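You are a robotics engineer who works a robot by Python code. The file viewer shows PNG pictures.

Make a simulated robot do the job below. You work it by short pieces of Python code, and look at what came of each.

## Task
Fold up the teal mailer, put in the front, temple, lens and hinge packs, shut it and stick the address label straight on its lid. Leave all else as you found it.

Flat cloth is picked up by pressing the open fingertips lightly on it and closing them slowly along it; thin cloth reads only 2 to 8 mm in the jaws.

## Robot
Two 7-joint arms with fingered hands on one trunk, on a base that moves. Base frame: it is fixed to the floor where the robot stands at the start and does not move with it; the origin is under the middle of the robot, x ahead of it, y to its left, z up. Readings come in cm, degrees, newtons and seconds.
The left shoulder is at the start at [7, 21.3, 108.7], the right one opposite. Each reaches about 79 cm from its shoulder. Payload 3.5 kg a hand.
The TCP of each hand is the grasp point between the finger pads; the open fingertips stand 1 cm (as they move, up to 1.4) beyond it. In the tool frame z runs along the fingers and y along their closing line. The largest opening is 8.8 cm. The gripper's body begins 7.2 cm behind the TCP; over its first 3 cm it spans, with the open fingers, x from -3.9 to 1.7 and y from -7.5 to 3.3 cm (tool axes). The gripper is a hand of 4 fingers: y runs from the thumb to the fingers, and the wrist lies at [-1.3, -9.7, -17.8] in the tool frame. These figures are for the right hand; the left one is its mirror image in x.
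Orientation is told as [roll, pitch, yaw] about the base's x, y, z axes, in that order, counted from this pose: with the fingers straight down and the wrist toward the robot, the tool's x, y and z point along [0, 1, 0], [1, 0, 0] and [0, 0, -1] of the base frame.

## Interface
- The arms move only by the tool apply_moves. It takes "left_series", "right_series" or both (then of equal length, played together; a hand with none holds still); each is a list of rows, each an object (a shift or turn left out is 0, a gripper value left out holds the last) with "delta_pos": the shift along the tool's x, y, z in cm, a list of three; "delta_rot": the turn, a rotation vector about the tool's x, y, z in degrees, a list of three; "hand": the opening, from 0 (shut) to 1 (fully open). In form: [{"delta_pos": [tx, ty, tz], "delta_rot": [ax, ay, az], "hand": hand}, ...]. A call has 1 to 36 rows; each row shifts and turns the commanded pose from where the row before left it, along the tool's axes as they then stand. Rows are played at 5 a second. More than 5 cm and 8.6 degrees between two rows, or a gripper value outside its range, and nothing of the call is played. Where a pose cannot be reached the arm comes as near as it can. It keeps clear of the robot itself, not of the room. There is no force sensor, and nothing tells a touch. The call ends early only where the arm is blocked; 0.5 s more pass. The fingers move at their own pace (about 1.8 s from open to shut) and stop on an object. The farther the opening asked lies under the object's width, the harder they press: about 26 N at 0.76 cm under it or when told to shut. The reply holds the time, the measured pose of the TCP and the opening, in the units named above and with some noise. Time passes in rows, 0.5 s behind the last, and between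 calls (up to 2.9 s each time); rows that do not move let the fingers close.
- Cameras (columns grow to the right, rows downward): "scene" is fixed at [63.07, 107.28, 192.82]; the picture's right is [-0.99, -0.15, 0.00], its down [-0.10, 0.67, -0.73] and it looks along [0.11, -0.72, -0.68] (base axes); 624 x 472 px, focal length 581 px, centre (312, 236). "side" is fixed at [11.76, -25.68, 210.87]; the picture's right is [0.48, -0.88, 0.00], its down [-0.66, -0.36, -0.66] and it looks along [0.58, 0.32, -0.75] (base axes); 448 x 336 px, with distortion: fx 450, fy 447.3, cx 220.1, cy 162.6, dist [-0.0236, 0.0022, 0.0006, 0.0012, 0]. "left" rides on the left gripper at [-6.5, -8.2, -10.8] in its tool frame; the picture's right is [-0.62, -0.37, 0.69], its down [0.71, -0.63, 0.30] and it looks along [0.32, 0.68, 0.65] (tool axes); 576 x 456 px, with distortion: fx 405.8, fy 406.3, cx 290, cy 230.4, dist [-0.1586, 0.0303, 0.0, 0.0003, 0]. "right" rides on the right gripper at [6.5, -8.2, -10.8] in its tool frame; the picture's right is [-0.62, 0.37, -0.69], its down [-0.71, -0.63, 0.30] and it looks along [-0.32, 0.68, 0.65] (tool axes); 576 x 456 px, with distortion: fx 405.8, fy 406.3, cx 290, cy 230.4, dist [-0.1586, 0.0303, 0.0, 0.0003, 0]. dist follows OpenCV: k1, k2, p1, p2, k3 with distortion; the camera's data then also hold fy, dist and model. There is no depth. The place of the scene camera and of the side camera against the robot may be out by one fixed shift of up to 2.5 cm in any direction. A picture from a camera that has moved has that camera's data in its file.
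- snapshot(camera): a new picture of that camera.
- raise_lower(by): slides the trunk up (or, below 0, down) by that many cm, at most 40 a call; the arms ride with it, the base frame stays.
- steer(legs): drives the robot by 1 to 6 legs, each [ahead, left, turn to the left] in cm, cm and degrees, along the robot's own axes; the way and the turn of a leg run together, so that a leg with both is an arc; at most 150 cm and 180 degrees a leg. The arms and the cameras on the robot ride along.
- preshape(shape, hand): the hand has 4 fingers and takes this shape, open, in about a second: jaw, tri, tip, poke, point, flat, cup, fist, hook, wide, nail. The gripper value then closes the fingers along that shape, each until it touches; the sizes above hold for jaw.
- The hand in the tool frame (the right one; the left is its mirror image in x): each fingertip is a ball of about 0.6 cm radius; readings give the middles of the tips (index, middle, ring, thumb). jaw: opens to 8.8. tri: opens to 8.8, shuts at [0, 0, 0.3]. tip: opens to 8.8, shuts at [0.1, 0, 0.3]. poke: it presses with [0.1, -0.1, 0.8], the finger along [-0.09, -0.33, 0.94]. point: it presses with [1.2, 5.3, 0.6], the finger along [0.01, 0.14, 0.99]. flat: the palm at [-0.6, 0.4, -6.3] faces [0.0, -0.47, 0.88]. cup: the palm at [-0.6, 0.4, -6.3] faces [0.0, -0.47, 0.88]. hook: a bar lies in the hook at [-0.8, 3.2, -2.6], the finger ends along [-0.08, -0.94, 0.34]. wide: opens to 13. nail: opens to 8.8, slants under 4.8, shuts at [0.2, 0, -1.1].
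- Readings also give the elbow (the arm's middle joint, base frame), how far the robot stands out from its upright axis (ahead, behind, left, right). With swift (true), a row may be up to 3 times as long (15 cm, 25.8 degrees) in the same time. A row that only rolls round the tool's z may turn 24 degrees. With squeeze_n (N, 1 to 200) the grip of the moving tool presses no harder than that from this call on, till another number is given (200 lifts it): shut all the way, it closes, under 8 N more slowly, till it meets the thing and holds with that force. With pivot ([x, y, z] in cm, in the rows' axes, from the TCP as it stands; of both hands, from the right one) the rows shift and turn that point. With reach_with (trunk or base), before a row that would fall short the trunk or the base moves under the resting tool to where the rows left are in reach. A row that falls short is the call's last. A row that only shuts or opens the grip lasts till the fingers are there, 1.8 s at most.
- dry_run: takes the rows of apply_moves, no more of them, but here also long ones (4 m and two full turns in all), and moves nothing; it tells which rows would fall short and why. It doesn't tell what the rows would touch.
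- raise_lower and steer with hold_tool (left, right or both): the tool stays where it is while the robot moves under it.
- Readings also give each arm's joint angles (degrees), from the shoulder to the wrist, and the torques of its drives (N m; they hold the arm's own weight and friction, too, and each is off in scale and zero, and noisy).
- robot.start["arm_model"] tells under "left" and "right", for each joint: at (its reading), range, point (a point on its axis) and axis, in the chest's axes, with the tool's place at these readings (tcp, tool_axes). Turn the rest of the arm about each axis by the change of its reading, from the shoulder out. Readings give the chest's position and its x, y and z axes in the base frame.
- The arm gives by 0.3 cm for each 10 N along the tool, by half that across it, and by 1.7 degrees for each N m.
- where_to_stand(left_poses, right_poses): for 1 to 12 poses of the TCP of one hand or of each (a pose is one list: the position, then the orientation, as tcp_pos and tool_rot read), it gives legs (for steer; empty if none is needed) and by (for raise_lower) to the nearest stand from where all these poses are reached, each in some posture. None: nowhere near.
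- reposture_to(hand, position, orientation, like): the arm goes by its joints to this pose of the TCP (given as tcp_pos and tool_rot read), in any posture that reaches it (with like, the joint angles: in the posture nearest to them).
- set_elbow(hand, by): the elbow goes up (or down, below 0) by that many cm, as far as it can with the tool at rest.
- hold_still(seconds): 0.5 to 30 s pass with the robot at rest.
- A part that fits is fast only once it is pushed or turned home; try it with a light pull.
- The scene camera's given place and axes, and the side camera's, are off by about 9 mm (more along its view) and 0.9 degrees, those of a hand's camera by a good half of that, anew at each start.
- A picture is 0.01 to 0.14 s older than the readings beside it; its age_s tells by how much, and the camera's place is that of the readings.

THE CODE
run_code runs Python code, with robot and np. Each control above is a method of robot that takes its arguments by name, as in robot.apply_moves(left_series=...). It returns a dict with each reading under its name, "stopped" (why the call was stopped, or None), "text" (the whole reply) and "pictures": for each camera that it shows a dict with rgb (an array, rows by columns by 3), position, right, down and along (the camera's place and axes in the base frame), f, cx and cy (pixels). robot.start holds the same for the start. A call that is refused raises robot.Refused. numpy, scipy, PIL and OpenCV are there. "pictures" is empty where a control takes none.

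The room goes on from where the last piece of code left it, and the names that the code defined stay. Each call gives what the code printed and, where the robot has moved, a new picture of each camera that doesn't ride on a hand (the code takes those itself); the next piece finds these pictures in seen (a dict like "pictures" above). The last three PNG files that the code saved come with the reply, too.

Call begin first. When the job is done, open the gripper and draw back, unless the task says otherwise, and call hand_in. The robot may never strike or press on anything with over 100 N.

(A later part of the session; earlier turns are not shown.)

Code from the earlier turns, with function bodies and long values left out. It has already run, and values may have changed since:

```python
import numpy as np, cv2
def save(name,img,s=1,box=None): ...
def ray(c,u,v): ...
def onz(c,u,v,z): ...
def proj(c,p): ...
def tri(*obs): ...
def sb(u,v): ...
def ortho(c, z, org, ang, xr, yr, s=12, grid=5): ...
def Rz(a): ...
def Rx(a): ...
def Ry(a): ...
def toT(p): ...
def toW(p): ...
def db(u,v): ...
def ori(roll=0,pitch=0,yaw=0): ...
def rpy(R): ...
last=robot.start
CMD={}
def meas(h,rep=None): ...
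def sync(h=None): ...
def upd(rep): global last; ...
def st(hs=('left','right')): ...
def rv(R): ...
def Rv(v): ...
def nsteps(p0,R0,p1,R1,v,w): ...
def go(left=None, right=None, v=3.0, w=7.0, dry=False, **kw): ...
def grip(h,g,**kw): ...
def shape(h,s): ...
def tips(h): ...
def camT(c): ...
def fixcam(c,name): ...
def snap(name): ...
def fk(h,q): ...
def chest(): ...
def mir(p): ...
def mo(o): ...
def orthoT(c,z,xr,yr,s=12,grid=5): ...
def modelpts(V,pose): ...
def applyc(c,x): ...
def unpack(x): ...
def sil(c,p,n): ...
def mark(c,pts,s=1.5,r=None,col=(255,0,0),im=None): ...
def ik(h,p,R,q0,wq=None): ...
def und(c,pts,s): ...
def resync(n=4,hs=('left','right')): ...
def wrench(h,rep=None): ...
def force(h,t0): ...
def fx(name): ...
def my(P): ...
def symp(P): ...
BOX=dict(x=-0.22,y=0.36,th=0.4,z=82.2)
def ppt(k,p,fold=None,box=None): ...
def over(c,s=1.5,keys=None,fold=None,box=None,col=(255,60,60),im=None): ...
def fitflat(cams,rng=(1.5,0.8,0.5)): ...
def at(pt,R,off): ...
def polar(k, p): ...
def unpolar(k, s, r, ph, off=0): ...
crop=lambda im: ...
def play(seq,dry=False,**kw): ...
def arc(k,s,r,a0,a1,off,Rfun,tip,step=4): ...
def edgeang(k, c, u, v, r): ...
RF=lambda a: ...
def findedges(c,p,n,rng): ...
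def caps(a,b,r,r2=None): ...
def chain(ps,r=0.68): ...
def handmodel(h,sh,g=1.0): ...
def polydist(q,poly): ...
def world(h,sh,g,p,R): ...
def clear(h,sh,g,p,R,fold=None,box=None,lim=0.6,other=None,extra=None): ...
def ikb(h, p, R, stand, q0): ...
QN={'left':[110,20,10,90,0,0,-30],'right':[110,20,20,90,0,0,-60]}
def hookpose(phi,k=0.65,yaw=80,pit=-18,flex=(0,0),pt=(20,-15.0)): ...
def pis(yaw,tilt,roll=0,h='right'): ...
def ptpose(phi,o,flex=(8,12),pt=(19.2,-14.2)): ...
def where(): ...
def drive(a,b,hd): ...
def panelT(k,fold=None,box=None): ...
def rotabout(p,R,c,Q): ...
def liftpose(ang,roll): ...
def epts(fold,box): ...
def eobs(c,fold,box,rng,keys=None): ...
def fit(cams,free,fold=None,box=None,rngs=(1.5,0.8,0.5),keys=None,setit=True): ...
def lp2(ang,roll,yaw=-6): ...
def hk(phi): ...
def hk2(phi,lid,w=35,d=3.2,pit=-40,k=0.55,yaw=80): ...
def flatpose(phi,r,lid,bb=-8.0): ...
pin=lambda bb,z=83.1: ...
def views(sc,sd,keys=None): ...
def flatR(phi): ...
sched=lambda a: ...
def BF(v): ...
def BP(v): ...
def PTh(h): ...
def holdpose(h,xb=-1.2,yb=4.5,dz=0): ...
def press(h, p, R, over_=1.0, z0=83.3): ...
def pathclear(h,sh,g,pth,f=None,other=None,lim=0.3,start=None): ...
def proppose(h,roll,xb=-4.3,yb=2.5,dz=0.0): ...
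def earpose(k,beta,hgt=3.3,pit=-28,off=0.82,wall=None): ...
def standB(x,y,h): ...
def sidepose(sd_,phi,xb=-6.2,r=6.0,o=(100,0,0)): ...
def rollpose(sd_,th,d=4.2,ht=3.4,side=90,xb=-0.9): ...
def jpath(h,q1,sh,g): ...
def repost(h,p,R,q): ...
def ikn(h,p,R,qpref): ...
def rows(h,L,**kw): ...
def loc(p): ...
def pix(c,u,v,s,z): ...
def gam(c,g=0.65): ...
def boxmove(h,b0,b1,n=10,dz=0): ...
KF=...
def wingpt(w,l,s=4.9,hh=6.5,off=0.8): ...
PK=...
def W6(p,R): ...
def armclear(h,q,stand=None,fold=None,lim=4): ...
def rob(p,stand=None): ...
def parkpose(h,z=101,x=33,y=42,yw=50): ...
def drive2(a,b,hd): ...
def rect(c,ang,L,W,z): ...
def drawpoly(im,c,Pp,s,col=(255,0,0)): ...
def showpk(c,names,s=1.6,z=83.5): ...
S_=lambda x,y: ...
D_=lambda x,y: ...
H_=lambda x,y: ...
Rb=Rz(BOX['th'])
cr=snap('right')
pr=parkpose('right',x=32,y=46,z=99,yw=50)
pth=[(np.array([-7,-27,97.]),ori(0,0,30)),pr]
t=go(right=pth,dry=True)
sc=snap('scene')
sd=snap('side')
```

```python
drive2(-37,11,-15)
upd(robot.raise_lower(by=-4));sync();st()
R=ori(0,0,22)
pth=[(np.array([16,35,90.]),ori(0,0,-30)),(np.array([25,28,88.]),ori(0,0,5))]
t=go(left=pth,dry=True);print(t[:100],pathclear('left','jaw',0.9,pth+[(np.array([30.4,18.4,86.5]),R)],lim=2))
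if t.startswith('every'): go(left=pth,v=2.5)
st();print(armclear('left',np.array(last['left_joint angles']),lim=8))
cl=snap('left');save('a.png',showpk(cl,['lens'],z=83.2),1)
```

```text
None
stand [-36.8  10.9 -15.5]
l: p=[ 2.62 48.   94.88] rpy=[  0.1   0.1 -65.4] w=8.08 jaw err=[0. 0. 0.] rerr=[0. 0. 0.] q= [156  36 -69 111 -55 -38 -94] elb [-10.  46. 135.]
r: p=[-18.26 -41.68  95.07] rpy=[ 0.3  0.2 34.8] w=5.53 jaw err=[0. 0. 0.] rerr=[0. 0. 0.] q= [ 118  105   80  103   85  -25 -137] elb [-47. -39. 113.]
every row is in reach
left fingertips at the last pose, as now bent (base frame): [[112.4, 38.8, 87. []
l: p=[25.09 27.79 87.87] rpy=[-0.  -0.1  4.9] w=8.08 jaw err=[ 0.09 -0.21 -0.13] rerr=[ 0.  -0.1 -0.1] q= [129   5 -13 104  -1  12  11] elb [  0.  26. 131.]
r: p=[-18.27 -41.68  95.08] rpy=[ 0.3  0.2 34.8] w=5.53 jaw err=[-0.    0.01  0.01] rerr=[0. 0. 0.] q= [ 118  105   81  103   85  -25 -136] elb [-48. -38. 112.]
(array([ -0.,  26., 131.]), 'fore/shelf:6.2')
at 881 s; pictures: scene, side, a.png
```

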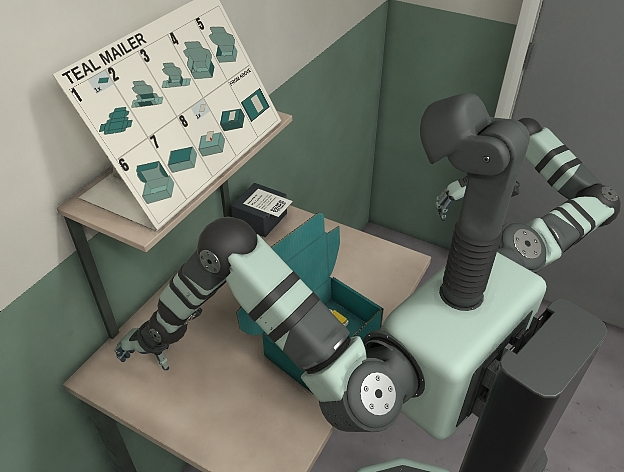

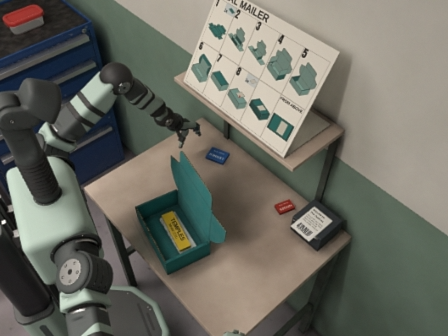

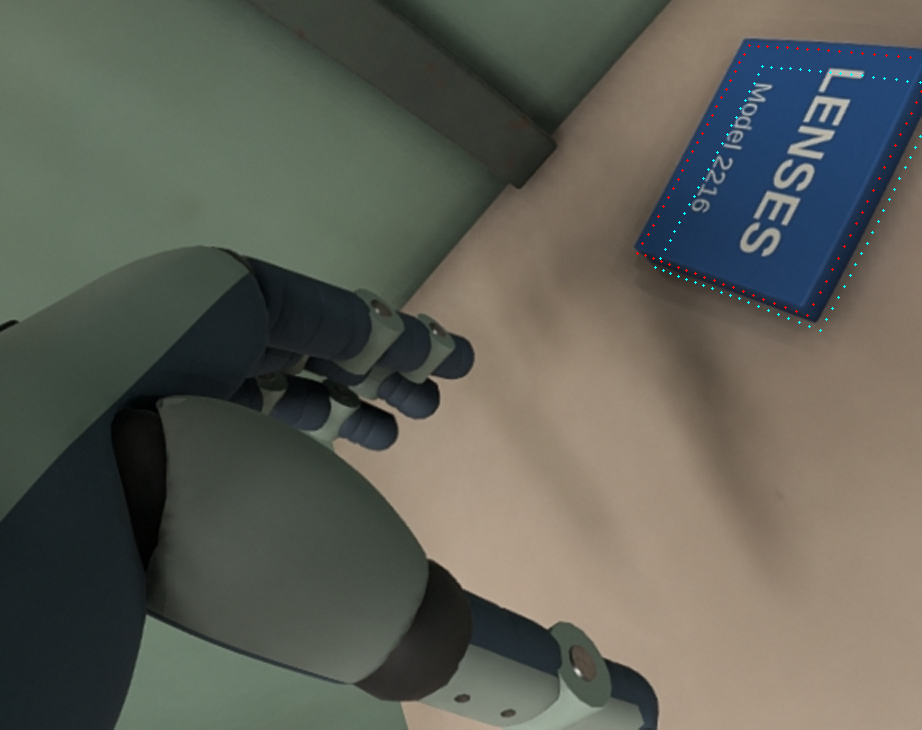

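```python
HL=lambda x,y:(cl,(x+.5)/1.6-.5,(y+.5)/1.6-.5)
A,B_,C_=[onz(*HL(*u),83.15) for u in [(744,39),(634,246),(803,306)]];print(A,B_,C_,onz(*HL(817,322),82.15))
c=(A+C_)[:2]/2;d=(A-B_)[:2];ang=np.degrees(np.arctan2(d[1],d[0]));print(c,ang,np.linalg.norm(d),np.linalg.norm(C_-B_))
PK['lens'].update(c=tuple(c),ang=ang,L=np.linalg.norm(d),W=np.linalg.norm(C_-B_))
R=ori(0,0,ang+90);pg=np.r_[c,83.1]+R@[-0.3,0,0]
pth=[(pg+[0,0,3],R,0.88),(pg+[0,0,1.4],R,0.88)]
t=go(left=pth+[(pg,R)],dry=True);print(t[:60])
go(left=pth,v=1.5);e=meas('left')[0]-CMD['left'][0];print(e,armclear('left',np.array(last['left_joint angles']),lim=8))
cl=snap('left');save('a.png',showpk(cl,['lens'],z=83.15),1)
```

```text
[34.81 15.97 83.15] [32.01 22.81 83.15] [26.68 20.63 83.15] [26.62 20.63 82.15]
[30.74 18.3 ] -67.74575022249688 7.386713233869151 5.758947995197095
every row is in reach
left fingertips at the last pose, as n
[ 0.02 -0.17  0.13] (array([  2.,  18., 124.]), 'fore/tuck:4.7 fore/wL:5.5 fore/shelf:5.6 fore/lid:6.5')
at 884 s; pictures: scene, side, a.png
```

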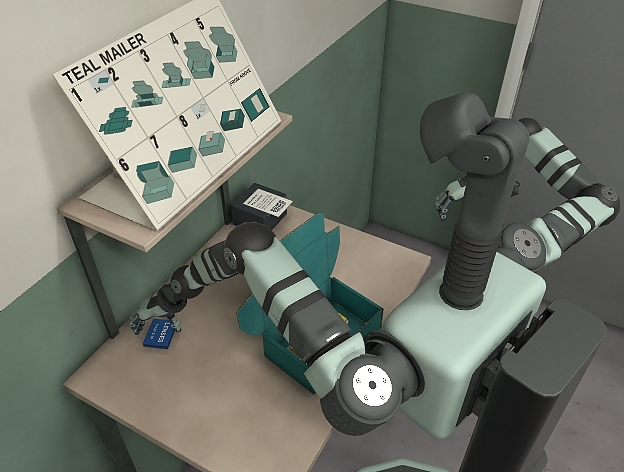

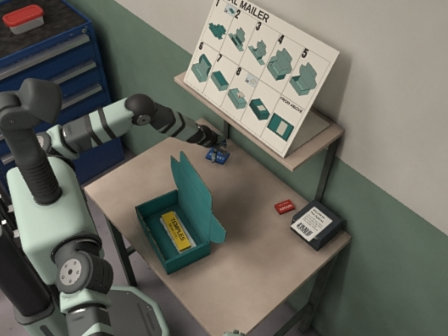

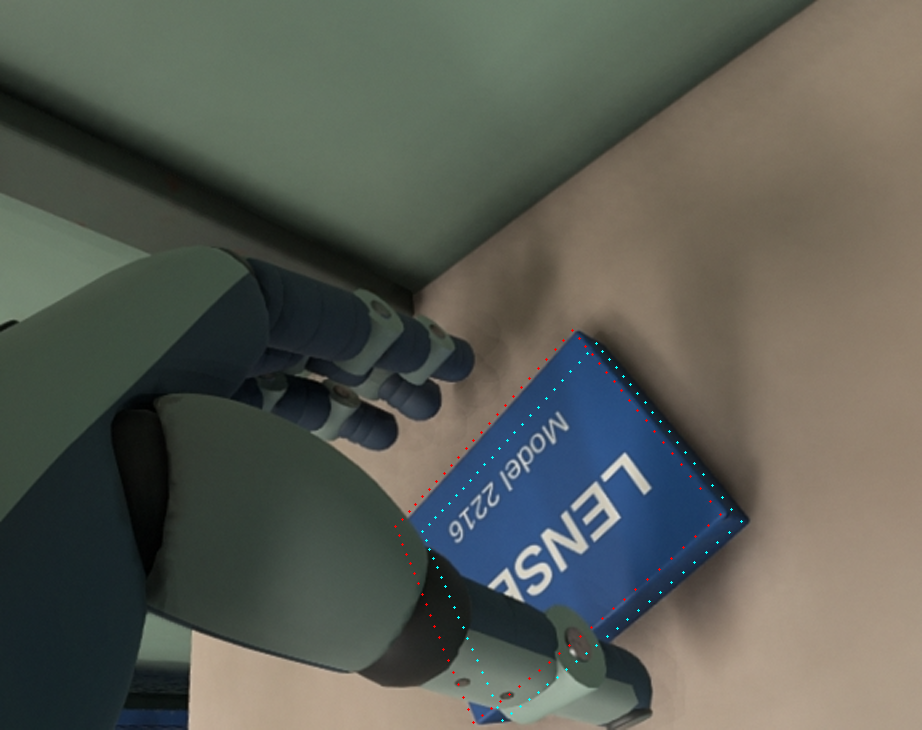

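```python
go(left=(pg-e,R),v=0.5)
grip('left',0.35,squeeze_n=10);upd(robot.hold_still(seconds=0.5));st()
go(left=(pg+[0,0,2.5],R),v=0.6)
cl=snap('left');save('a.png',cl['rgb'],1.3)
pth=[(np.array([25,28,87.]),ori(0,0,5)),(np.array([16,35,89.]),ori(0,0,-30)),(np.array([8,36,92.]),ori(0,0,-50))]
t=go(left=pth,dry=True);print(t[:100])
if t.startswith('every'): go(left=pth,v=2,w=5)
st()
```

```text
l: p=[30.84 18.03 83.02] rpy=[-0.  -0.1 22.2] w=5.32 jaw err=[ 0.   -0.16  0.05] rerr=[ 0.  -0.1 -0.1] q= [111  -7  -2  75  21  -7  37] elb [  2.  19. 123.]
r: p=[-18.3  -41.83  94.9 ] rpy=[ 0.5  0.3 34.8] w=5.53 jaw err=[-0.03 -0.14 -0.17] rerr=[ 0.1  0.2 -0. ] q= [ 118  105   81  103   85  -25 -136] elb [-48. -38. 112.]
every row is in reach
left fingertips at the last pose, as now bent (base frame): [[95.5, 51.0, 91.7
l: p=[ 8.05 35.83 91.84] rpy=[  0.1  -0.1 -50.2] w=5.23 jaw err=[ 0.05 -0.17 -0.16] rerr=[-0.  -0.1 -0.2] q= [147  24 -48 126 -48  -8 -77] elb [ -6.  39. 136.]
r: p=[-18.27 -41.79  94.92] rpy=[ 0.5  0.3 34.8] w=5.53 jaw err=[-0.   -0.11 -0.15] rerr=[ 0.1  0.2 -0. ] q= [ 118  105   81  103   85  -26 -136] elb [-48. -38. 112.]
at 892 s; pictures: scene, side, a.png
```

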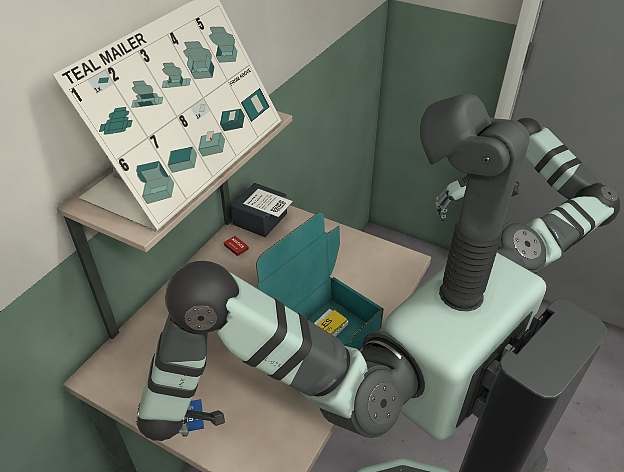

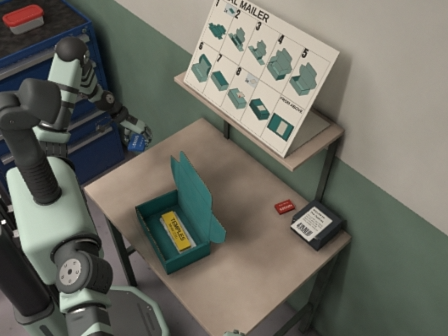

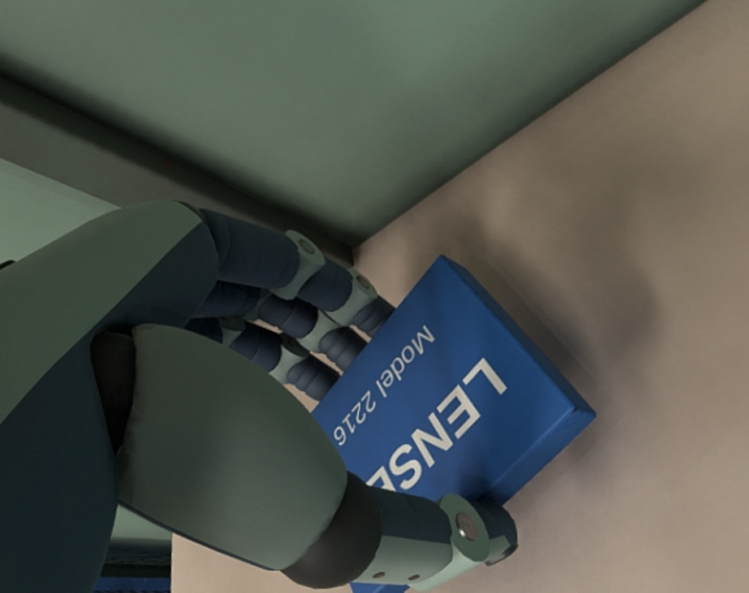

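```python
upd(robot.raise_lower(by=4));sync()
drive2(-50,0,-6)
sc=snap('scene'); sd=snap('side');fit([sc,sd],['x','y','th'],keys=KF+['F','pR','pL'])
Rb=Rz(BOX['th'])
pth=[(BP([-3,21,13]),Rb@ori(0,0,-30)),(BP([-0.5,10,13]),Rb@ori(0,0,-5)),(BP([1.2,3.3,11]),Rb@ori()),(BP([1.4,3.3,5.5]),Rb@ori())]
t=go(left=pth,dry=True);print(pathclear('left','jaw',0.62,pth,lim=1.2),t[:100])
if t.startswith('every'): go(left=pth,v=2,w=5)
st();cl=snap('left');sc=snap('scene'); sd=snap('side')
save('a.png',showpk(cl,['front','temples']),1);save('b.png',views(sc,sd,['base']),1)
```

```text
None
stand [-50.4  -0.1  -5.7]
fit {'x': '-3.54~0.0', 'y': '1.28~0.0', 'th': '-11.98~0.1'} [112, 179] 0.28
[] every row is in reach
left fingertips at the last pose, as now bent (base frame): [[77.2, 25.5, 87.4
l: p=[-1.6   4.28 87.75] rpy=[ -0.3   0.1 -12.1] w=5.26 jaw err=[-0.12  0.06  0.05] rerr=[-0.3  0.2 -0.1] q= [126  -9  17 118  15  29  11] elb [-17.  13. 134.]
r: p=[-22.98 -48.93  98.98] rpy=[ 0.4  0.2 44.3] w=5.53 jaw err=[0.16 0.02 0.  ] rerr=[ 0.1 -0.1  0.1] q= [ 118  105   81  103   85  -25 -136] elb [-53. -51. 116.]
at 901 s; pictures: scene, side, a.png, b.png
```

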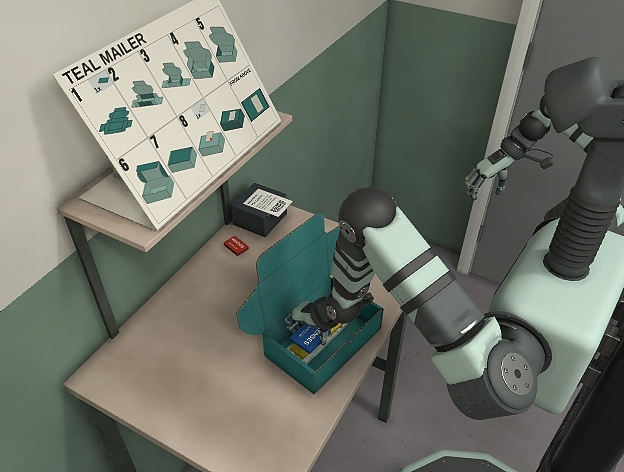

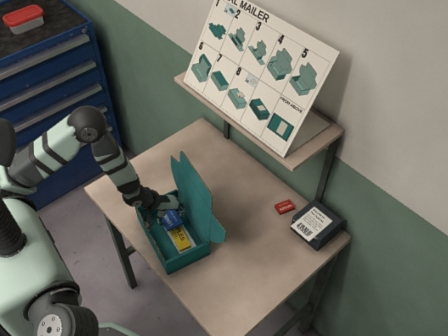

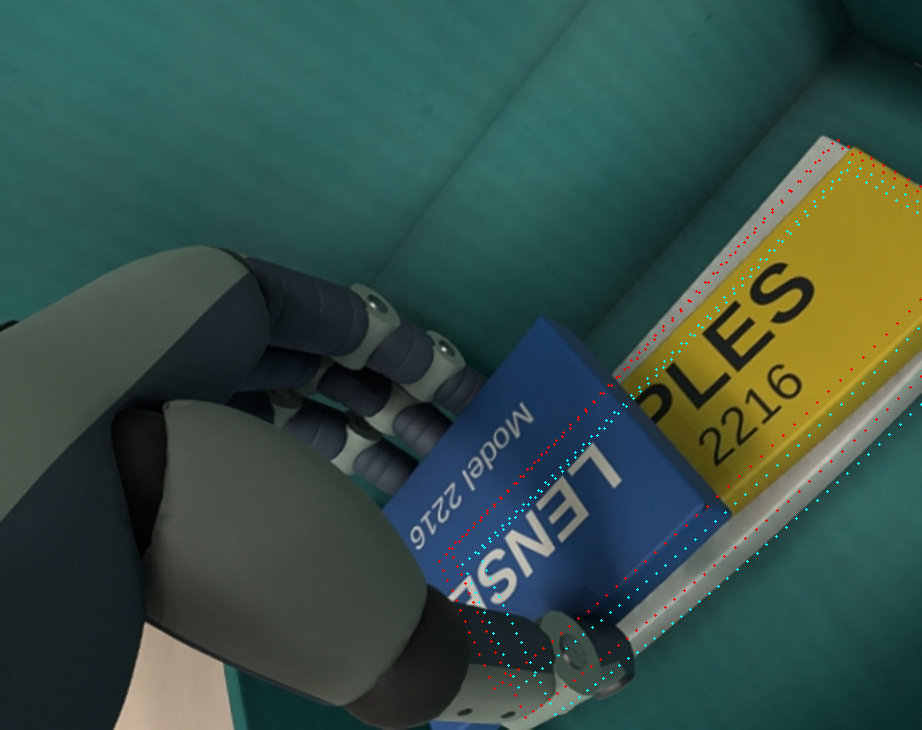

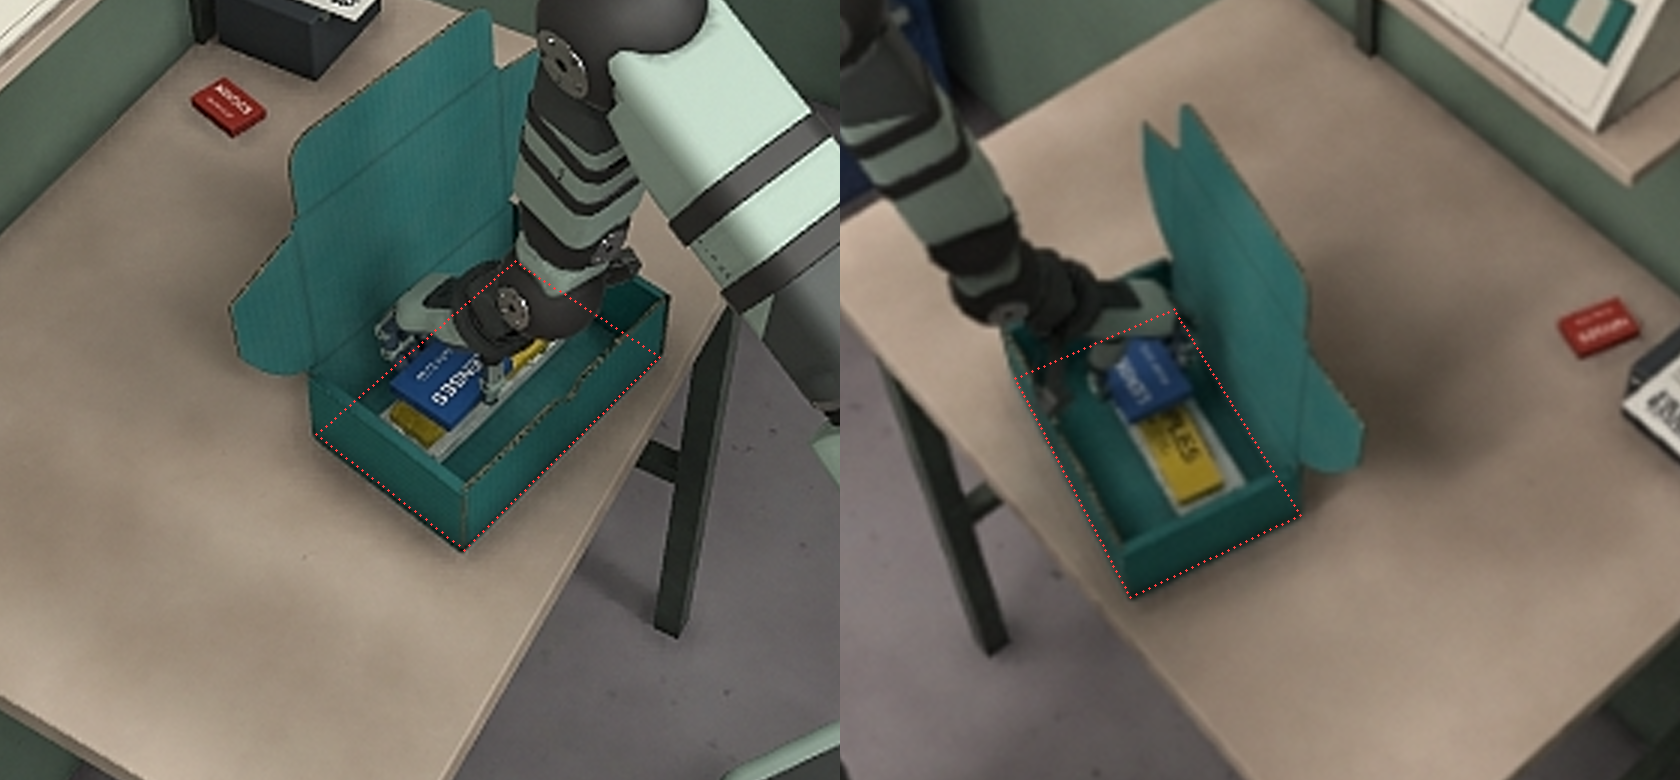

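```python
go(left=(BP([1.6,3.3,4.2]),Rb@ori()),v=0.8)
go(left=(BP([1.6,3.3,3.35]),Rb@ori()),v=0.3);st()
grip('left',0.76);upd(robot.hold_still(seconds=0.5))
go(left=(BP([1.3,3.3,8]),Rb@ori()),v=1.0)
cl=snap('left')
PK['lens'].update(c=tuple(BP([1.5,3.6,0])[:2]),ang=BOX['th']+90,z=85.65,z0=84.65)
save('a.png',showpk(cl,['lens']),1)
pth=[(BP([-1,6,13]),Rb@ori(0,0,-10)),(BP([-6,25,15]),Rb@ori(0,0,-45)),parkpose('left',x=28,y=46,z=99,yw=60)]
t=go(left=pth,dry=True);print(t[:100])
if t.startswith('every'): go(left=pth,v=2.5)
sc=snap('scene'); sd=snap('side');fit([sc,sd],['x','y','th'],keys=KF+['F','pR','pL'])
save('b.png',views(sc,sd,['base']),1);st()
for stand in [(-36,-11,15,114),(-35,-10,20,114)]:
    for nm,p,yw in [('hinge',[32.35,-14.8],-16),('hinge',[32.35,-14.8],74)]:
        for z in (83.2,87):
            q,e,w=ikb('right',np.r_[p,z],ori(0,0,yw),stand,QN['right']);print(stand,nm,yw,z,q,e,*armclear('right',q,stand),clear('right','jaw',0.7,np.r_[p,z],ori(0,0,yw),lim=3))
```

```text
l: p=[-1.25  4.15 85.73] rpy=[ -0.2  -0.4 -12. ] w=5.26 jaw err=[ 0.04 -0.02  0.18] rerr=[-0.3 -0.3 -0. ] q= [122  -9  16 115  14  30  10] elb [-16.  12. 132.]
r: p=[-23.07 -48.86  98.95] rpy=[ 0.3  0.4 44.2] w=5.53 jaw err=[ 0.07  0.09 -0.03] rerr=[-0.1  0.   0. ] q= [ 118  105   81  103   85  -25 -136] elb [-53. -51. 116.]
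every row is in reach
left fingertips at the last pose, as now bent (base frame): [[72.8, 65.5, 98.6
fit {'x': '-3.52~0.0', 'y': '1.41~0.0', 'th': '-12.13~0.1'} [161, 181] 0.3
l: p=[-18.    43.15  98.93] rpy=[  0.1   0.  -65.6] w=6.59 jaw err=[-0.04  0.25 -0.07] rerr=[ 0.  -0.1  0.1] q= [155  36 -69 108 -56 -44 -99] elb [-29.  39. 139.]
r: p=[-23.06 -48.86  98.94] rpy=[ 0.4  0.5 44.2] w=5.53 jaw err=[ 0.08  0.09 -0.04] rerr=[-0.1  0.1 -0. ] q= [ 118  105   81  103   85  -26 -136] elb [-52. -50. 117.]
(-36, -11, 15, 114) hinge -16 83.2 [105.   9.  34.  67.  47.   5.   5.] 0.0 [  5. -25. 119.]  middle/table:0.1 index/table:0.2 thumb/table:0.2 ring/table:0.4 ring/disp:2.8 ring/postR:2.9
(-36, -11, 15, 114) hinge -16 87 [111.   9.  33.  71.  48.   1.   6.] 0.0 [  4. -25. 122.]  ring/disp:2.9 ring/postR:2.9
(-36, -11, 15, 114) hinge 74 83.2 [ 97.  22.  25.  48. -11. -42. -71.] 0.0 [  6. -32. 115.] fore/postR:3.2 middle/table:0.1 index/table:0.2 thumb/table:0.2 ring/table:0.4 wrist/postR:2.0 palm/disp:2.7 palm/postR:3.0
(-36, -11, 15, 114) hinge 74 87 [104.  22.  24.  52. -10. -43. -70.] 0.0 [  5. -32. 118.] fore/postR:3.0 fore/shelf:3.7 wrist/postR:2.0 palm/postR:3.0
(-35, -10, 20, 114) hinge -16 83.2 [110.  17.  30.  80.  46.   9.  10.] 0.0 [  7. -25. 122.]  middle/table:0.1 index/table:0.2 thumb/table:0.2 ring/table:0.4 ring/disp:2.8 ring/postR:2.9
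(-35, -10, 20, 114) hinge -16 87 [116.  17.  29.  83.  47.   6.  10.] 0.0 [  6. -25. 124.] fore/shelf:2.6 ring/disp:2.9 ring/postR:2.9
(-35, -10, 20, 114) hinge 74 83.2 [105.  31.  19.  62. -13. -35. -73.] 0.0 [  8. -32. 118.] fore/postR:3.1 middle/table:0.1 index/table:0.2 thumb/table:0.2 ring/table:0.4 wrist/postR:2.0 palm/disp:2.7 palm/postR:3.0
(-35, -10, 20, 114) hinge 74 87 [111.  31.  17.  65. -11. -37. -72.] 0.0 [  7. -33. 121.] fore/shelf:2.5 fore/postR:3.0 wrist/postR:2.0 palm/postR:3.0
at 911 s; pictures: scene, side, a.png, b.png
```

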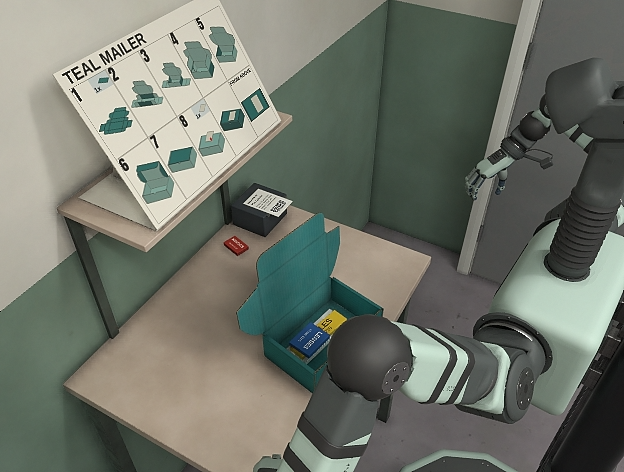

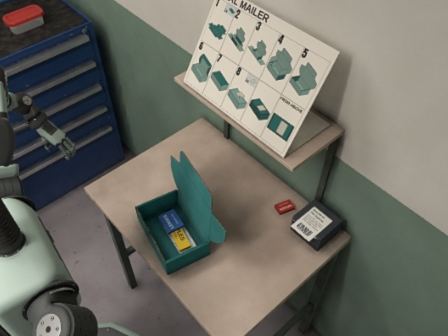

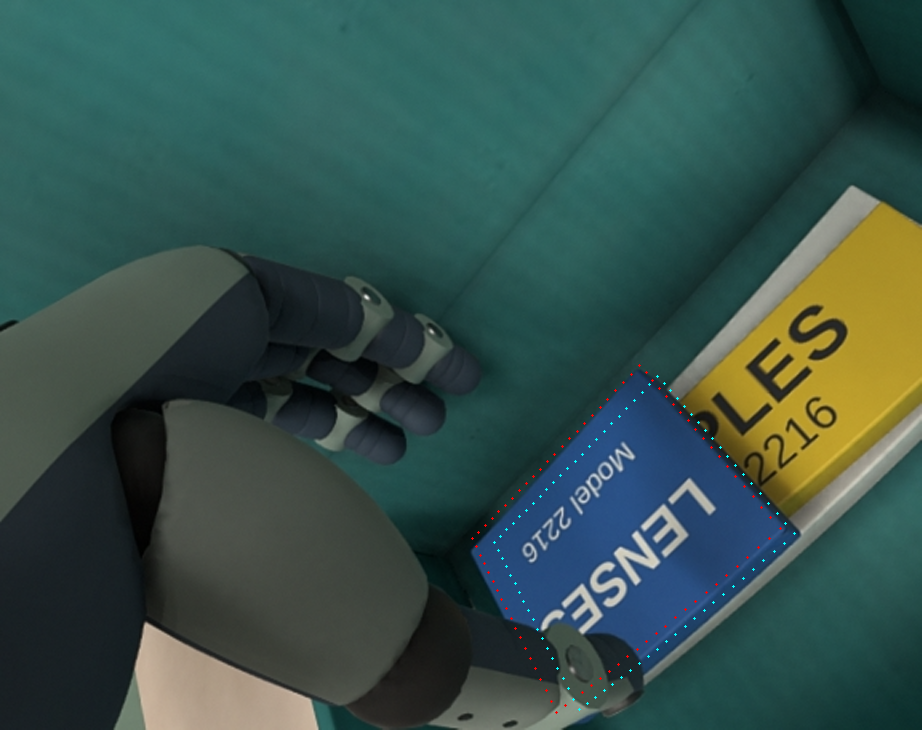

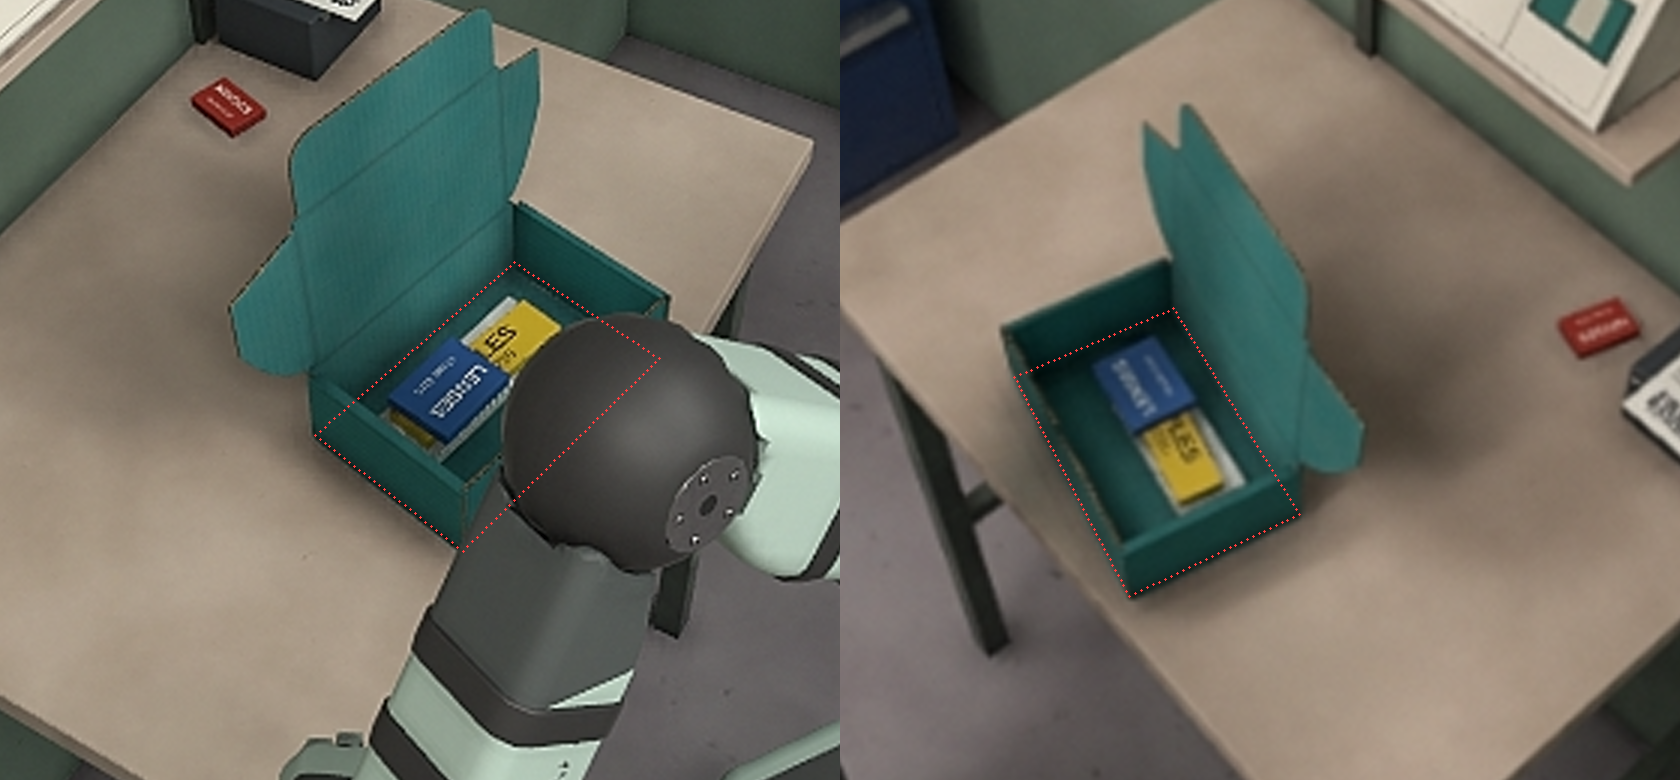

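```python
drive2(-36.5,-10.5,15)
upd(robot.raise_lower(by=-4));sync();st()
pth=[(np.array([10,-33,93.]),ori(0,0,25)),(np.array([17,-25,91.]),ori(0,0,0)),(np.array([24,-16,88.]),ori(0,0,-16))]
t=go(right=pth,dry=True);print(t[:100],pathclear('right','jaw',0.9,pth+[(np.array([32.35,-14.8,86.5]),ori(0,0,-16))],lim=2))
```

```text
None
stand [-36.4 -10.6  14.6]
l: p=[-21.54  41.33  94.95] rpy=[  0.    0.  -44.8] w=6.59 jaw err=[0. 0. 0.] rerr=[0. 0. 0.] q= [155  36 -69 109 -56 -44 -99] elb [-30.  34. 135.]
r: p=[  6.03 -46.3   95.11] rpy=[ 0.3  0.3 64.9] w=5.53 jaw err=[0. 0. 0.] rerr=[0. 0. 0.] q= [ 117  105   82  103   85  -26 -136] elb [-21. -58. 112.]
every row is in reach
right fingertips at the last pose, as now bent (base frame): [[95.0, -2.0, 87. ['[2:0.2] middle/label:1.3 index/label:1.4 ring/label:1.5', '[2:0.3] middle/label:0.3 ring/label:0.3 index/label:1.4', '[2:0.5] ring/label:-0.2 middle/label:1.1', '[2:0.7] ring/label:1.1 middle/disp:1.5 ring/disp:1.6', '[2:0.8] ring/disp:1.0 middle/disp:1.8', '[2:1.0] ring/disp:1.7', '[3:0.2] ring/disp:1.9']
at 916 s; pictures: scene, side
```

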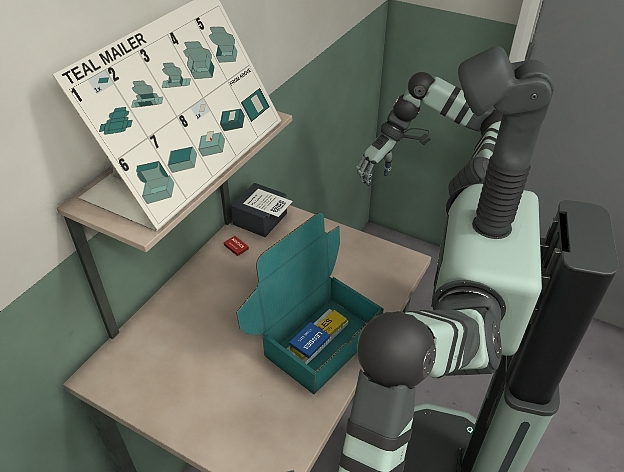

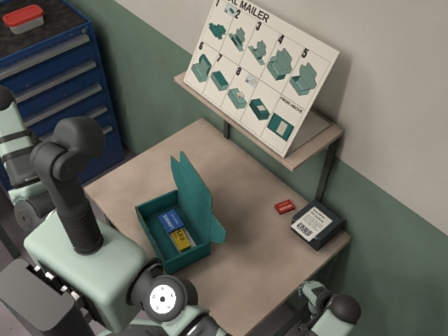

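```python
pth=[(np.array([12,-33,94.]),ori(0,0,25),0.9),(np.array([20,-25,93.5]),ori(0,0,15),0.9),(np.array([24,-15,92.5]),ori(0,0,10),0.9),(np.array([29,-13.5,87.5]),ori(0,0,-16),0.9)]
t=go(right=pth,dry=True);pc_=pathclear('right','jaw',0.9,pth,lim=2.5);print(t[:100],pc_)
if t.startswith('every') and not pc_:
    for w_ in pth:
        go(right=w_,v=2.5);print(armclear('right',np.array(last['right_joint angles']),lim=7))
st();cr=snap('right');save('a.png',showpk(cr,['hinges'],z=83.15),1)
```

```text
every row is in reach
right fingertips at the last pose, as now bent (base frame): [[100.6, -1.3, 87 []
(array([-15., -57., 115.]), '')
(array([ -3., -50., 119.]), '')
(array([  3., -40., 120.]), 'fore/shelf:5.8')
(array([  5., -30., 117.]), 'fore/shelf:6.4')
l: p=[-21.66  41.51  94.92] rpy=[  0.    0.  -44.8] w=6.59 jaw err=[-0.12  0.18 -0.03] rerr=[0. 0. 0.] q= [155  36 -69 109 -56 -44 -99] elb [-30.  33. 135.]
r: p=[ 29.32 -13.62  87.19] rpy=[ -0.1  -0.2 -16.2] w=8.06 jaw err=[ 0.32 -0.12 -0.31] rerr=[-0.2 -0.2 -0.2] q= [ 96  22  71  72  70  26 -10] elb [  5. -30. 117.]
at 923 s; pictures: scene, side, a.png
```

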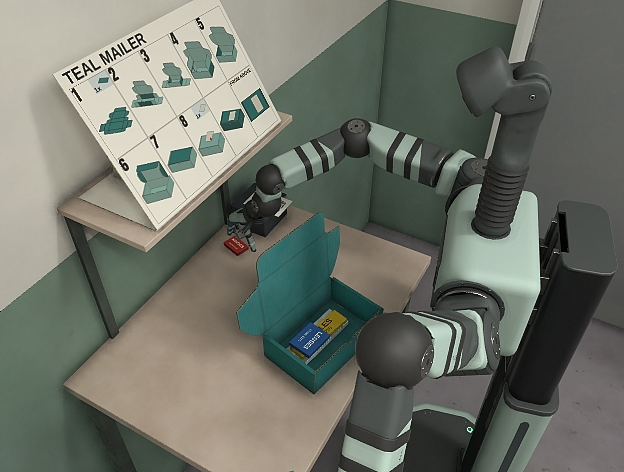

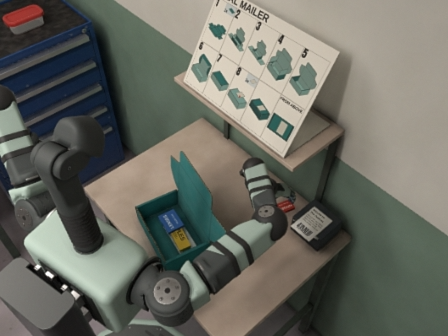

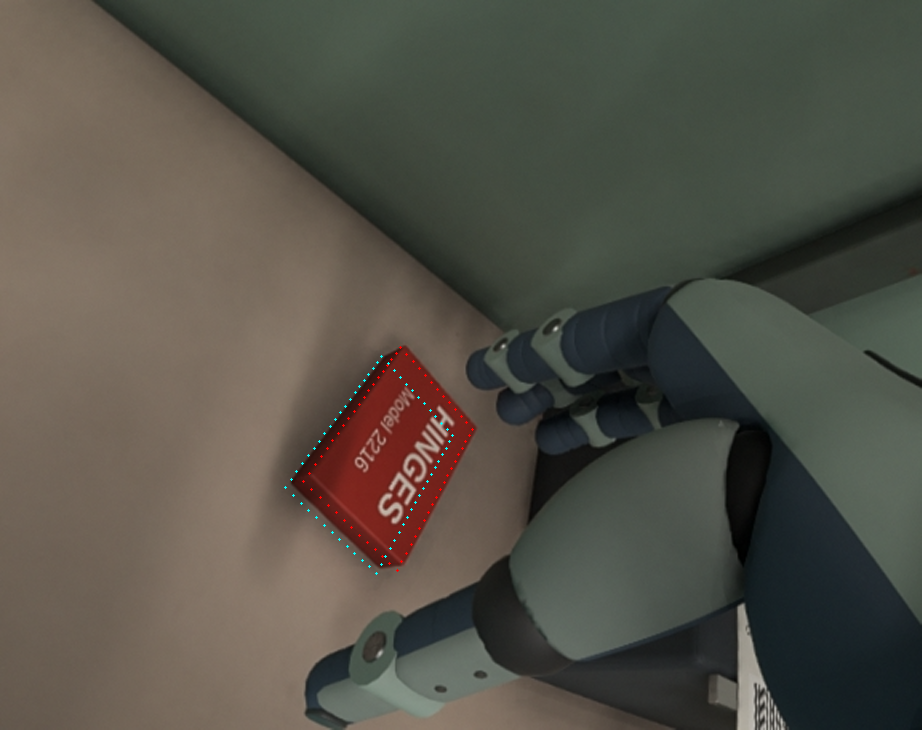

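```python
Q=[onz(*H_(*u),83.15) for u in [(404,346),(476,430),(403,564),(309,473)]];print(np.round(Q,2))
c=np.mean(Q,0)[:2];d=(Q[0]+Q[1]-Q[2]-Q[3])[:2]/2;ang=np.degrees(np.arctan2(d[1],d[0]));print(c,ang,np.linalg.norm(d))
PK['hinges'].update(c=tuple(c),ang=ang,L=np.linalg.norm(d))
R=ori(0,0,ang);pg=np.r_[c,83.1]+R@[0.4,0,0]
pth=[(pg+[0,0,3],R,0.88),(pg+[0,0,1.4],R,0.88)]
t=go(right=pth+[(pg,R)],dry=True);print(t[:60])
go(right=pth,v=1.2);e=meas('right')[0]-CMD['right'][0];print(e)
go(right=(pg-e,R),v=0.5)
grip('right',0.35,squeeze_n=10);upd(robot.hold_still(seconds=0.5));st()
go(right=(pg+[0,0,2.5],R),v=0.6)
cr=snap('right');save('a.png',cr['rgb'],1.3)
```

```text
[[ 35.9  -13.89  83.15]
 [ 34.74 -17.69  83.15]
 [ 29.18 -16.01  83.15]
 [ 30.29 -12.18  83.15]]
[ 32.53 -14.94] -16.858378642518648 5.835807777636802
every row is in reach
right fingertips at the last pose, as 
[ 0.21 -0.03  0.02]
l: p=[-21.6   41.53  94.83] rpy=[ -0.1  -0.1 -44.8] w=6.59 jaw err=[-0.06  0.19 -0.12] rerr=[-0.1 -0.  -0. ] q= [155  36 -69 109 -56 -44 -99] elb [-30.  34. 135.]
r: p=[ 32.62 -14.48  83.02] rpy=[ -0.1  -0.1 -16.9] w=5.63 jaw err=[ 0.19  0.05 -0.06] rerr=[-0.1 -0.1 -0. ] q= [ 91  18  67  58  60  23 -18] elb [  5. -28. 114.]
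at 929 s; pictures: scene, side, a.png
```

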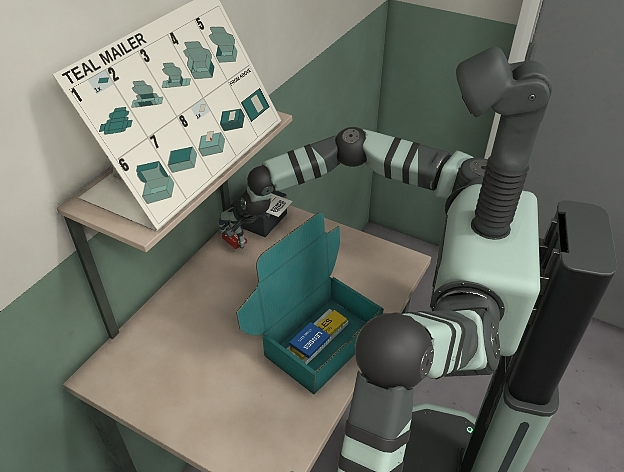

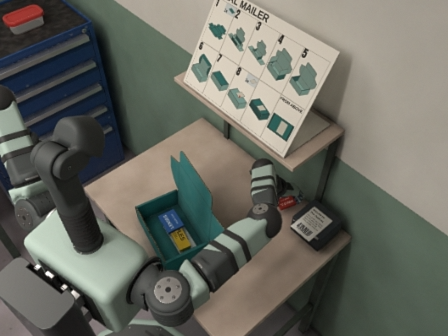

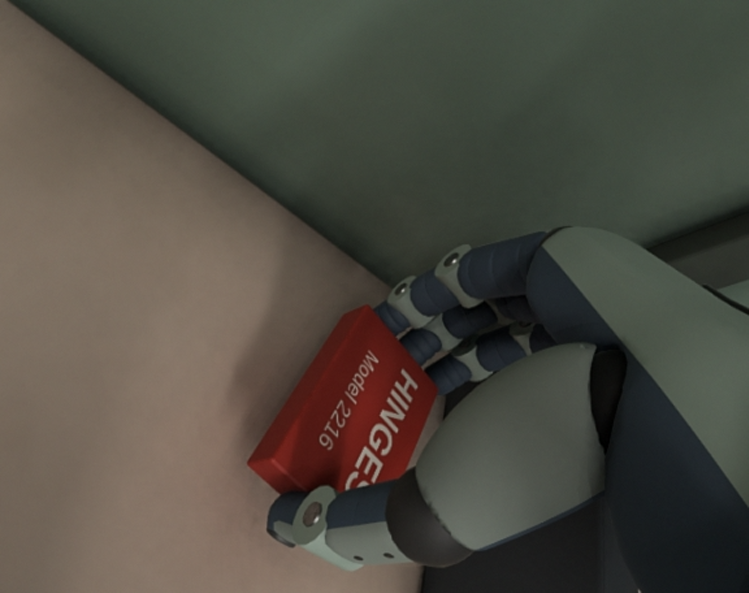

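```python
pth=[(np.array([29,-13.5,88]),ori(0,0,-16)),(np.array([24,-15,93]),ori(0,0,10)),(np.array([20,-25,93.5]),ori(0,0,15)),(np.array([10,-33,93.]),ori(0,0,25)),(np.array([5,-35,92.]),ori(0,0,30))]
t=go(right=pth,dry=True);print(t[:100],pathclear('right','jaw',0.66,pth,lim=2.5))
go(right=pth,v=2,w=5)
upd(robot.raise_lower(by=4));sync()
drive2(-52,2,-4);st()
sc=snap('scene'); sd=snap('side');fit([sc,sd],['x','y','th'],keys=KF+['F','pR','pL'])
Rb=Rz(BOX['th'])
pth=[(BP([0,-23,13]),Rb@ori(0,0,15)),(BP([0.5,-10,12]),Rb@ori()),(BP([1.3,-3.4,11]),Rb@ori()),(BP([1.3,-3.4,5.5]),Rb@ori())]
pc_=pathclear('right','jaw',0.66,pth,lim=1.0);t=go(right=pth,dry=True);print(t[:100],pc_)
if t.startswith('every') and not pc_: go(right=pth,v=2,w=5)
st()
cr=snap('right');save('a.png',showpk(cr,['lens','temples']),1)
```

```text
every row is in reach
right fingertips at the last pose, as now bent (base frame): [[70.8, -10.6, 91 []
None
stand [-52.    2.6  -4.3]
l: p=[-21.35  46.59  98.84] rpy=[  0.1   0.  -63.9] w=6.59 jaw err=[0. 0. 0.] rerr=[0. 0. 0.] q= [155  36 -69 109 -56 -44 -99] elb [-32.  42. 139.]
r: p=[-21.17 -34.45  95.95] rpy=[-0.1  0.3 10.9] w=5.56 jaw err=[0. 0. 0.] rerr=[0. 0. 0.] q= [112 108  76 140  64  10 -75] elb [-54. -48. 116.]
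fit {'x': '-3.51~0.0', 'y': '1.40~0.0', 'th': '-12.15~0.1'} [229, 176] 0.25
every row is in reach
right fingertips at the last pose, as now bent (base frame): [[74.6, 20.7, 87. []
l: p=[-21.26  46.65  98.97] rpy=[  0.   -0.1 -63.9] w=6.59 jaw err=[0.09 0.07 0.13] rerr=[-0.1  0.  -0. ] q= [155  36 -69 109 -56 -44 -99] elb [-32.  42. 139.]
r: p=[-2.81 -2.22 87.82] rpy=[  0.1  -0.3 -11.8] w=5.51 jaw err=[ 0.15 -0.03  0.12] rerr=[ 0.  -0.3  0.3] q= [105   0  56 100  65  26  18] elb [-18. -19. 125.]
at 945 s; pictures: scene, side, a.png
```

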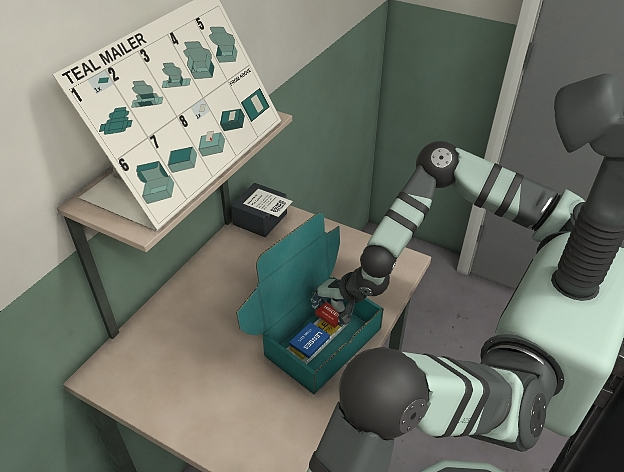

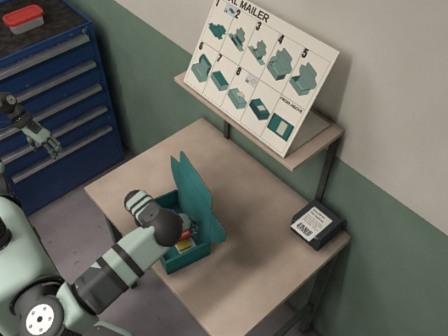

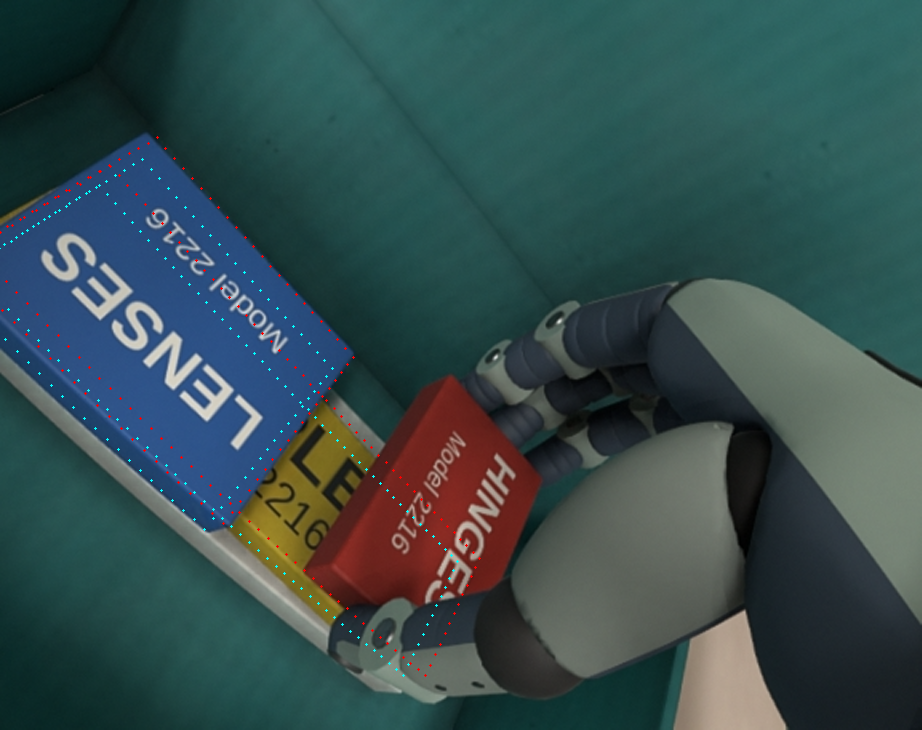

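```python
go(right=(BP([1.3,-3.1,4.2]),Rb@ori()),v=0.8)
go(right=(BP([1.3,-3.1,3.35]),Rb@ori()),v=0.3);st()
grip('right',0.78);upd(robot.hold_still(seconds=0.5))
go(right=(BP([1.1,-3.1,8]),Rb@ori()),v=1.0)
cr=snap('right');save('a.png',cr['rgb'],1.3)
pth=[(BP([0.5,-6,12]),Rb@ori(0,0,10)),(BP([-1,-24,14]),Rb@ori(0,0,55))]
t=go(right=pth,dry=True);print(t[:100],pathclear('right','jaw',0.78,pth,lim=1.0))
if t.startswith('every'): go(right=pth,v=2.5)
sc=snap('scene'); sd=snap('side');fit([sc,sd],['x','y','th','lid','wR','wL','tuck'],keys=KF+['F','pR','pL'])
save('b.png',views(sc,sd),1);st()
```

```text
l: p=[-21.27  46.65  98.98] rpy=[  0.   -0.1 -63.9] w=6.59 jaw err=[0.07 0.06 0.14] rerr=[-0.1  0.  -0. ] q= [155  36 -69 109 -56 -44 -99] elb [-32.  42. 139.]
r: p=[-2.69 -1.88 85.66] rpy=[  0.1  -0.3 -11.8] w=5.51 jaw err=[0.2  0.02 0.11] rerr=[ 0.  -0.3  0.3] q= [102  -2  54  97  63  28  17] elb [-18. -18. 123.]
every row is in reach
right fingertips at the last pose, as now bent (base frame): [[62.0, 7.8, 95.9 []
fit {'x': '-3.51~0.0', 'y': '1.40~0.0', 'th': '-12.16~0.2', 'lid': '-3.47~0.4', 'wR': '-13.45~1.1', 'wL': '0.67~1.2', 'tuck': '1.28~1.5'} [232, 154] 0.24
l: p=[-21.27  46.61  98.98] rpy=[  0.    0.  -63.9] w=6.59 jaw err=[0.08 0.03 0.14] rerr=[-0.   0.1  0. ] q= [156  36 -69 109 -56 -44 -99] elb [-32.  42. 139.]
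r: p=[ -9.41 -21.79  96.27] rpy=[ 0.1 -0.5 43. ] w=6.85 jaw err=[0.14 0.06 0.07] rerr=[ 0.4 -0.3  0.1] q= [126  65  46 123  36  -2 -82] elb [-36. -46. 126.]
at 952 s; pictures: scene, side, a.png, b.png
```

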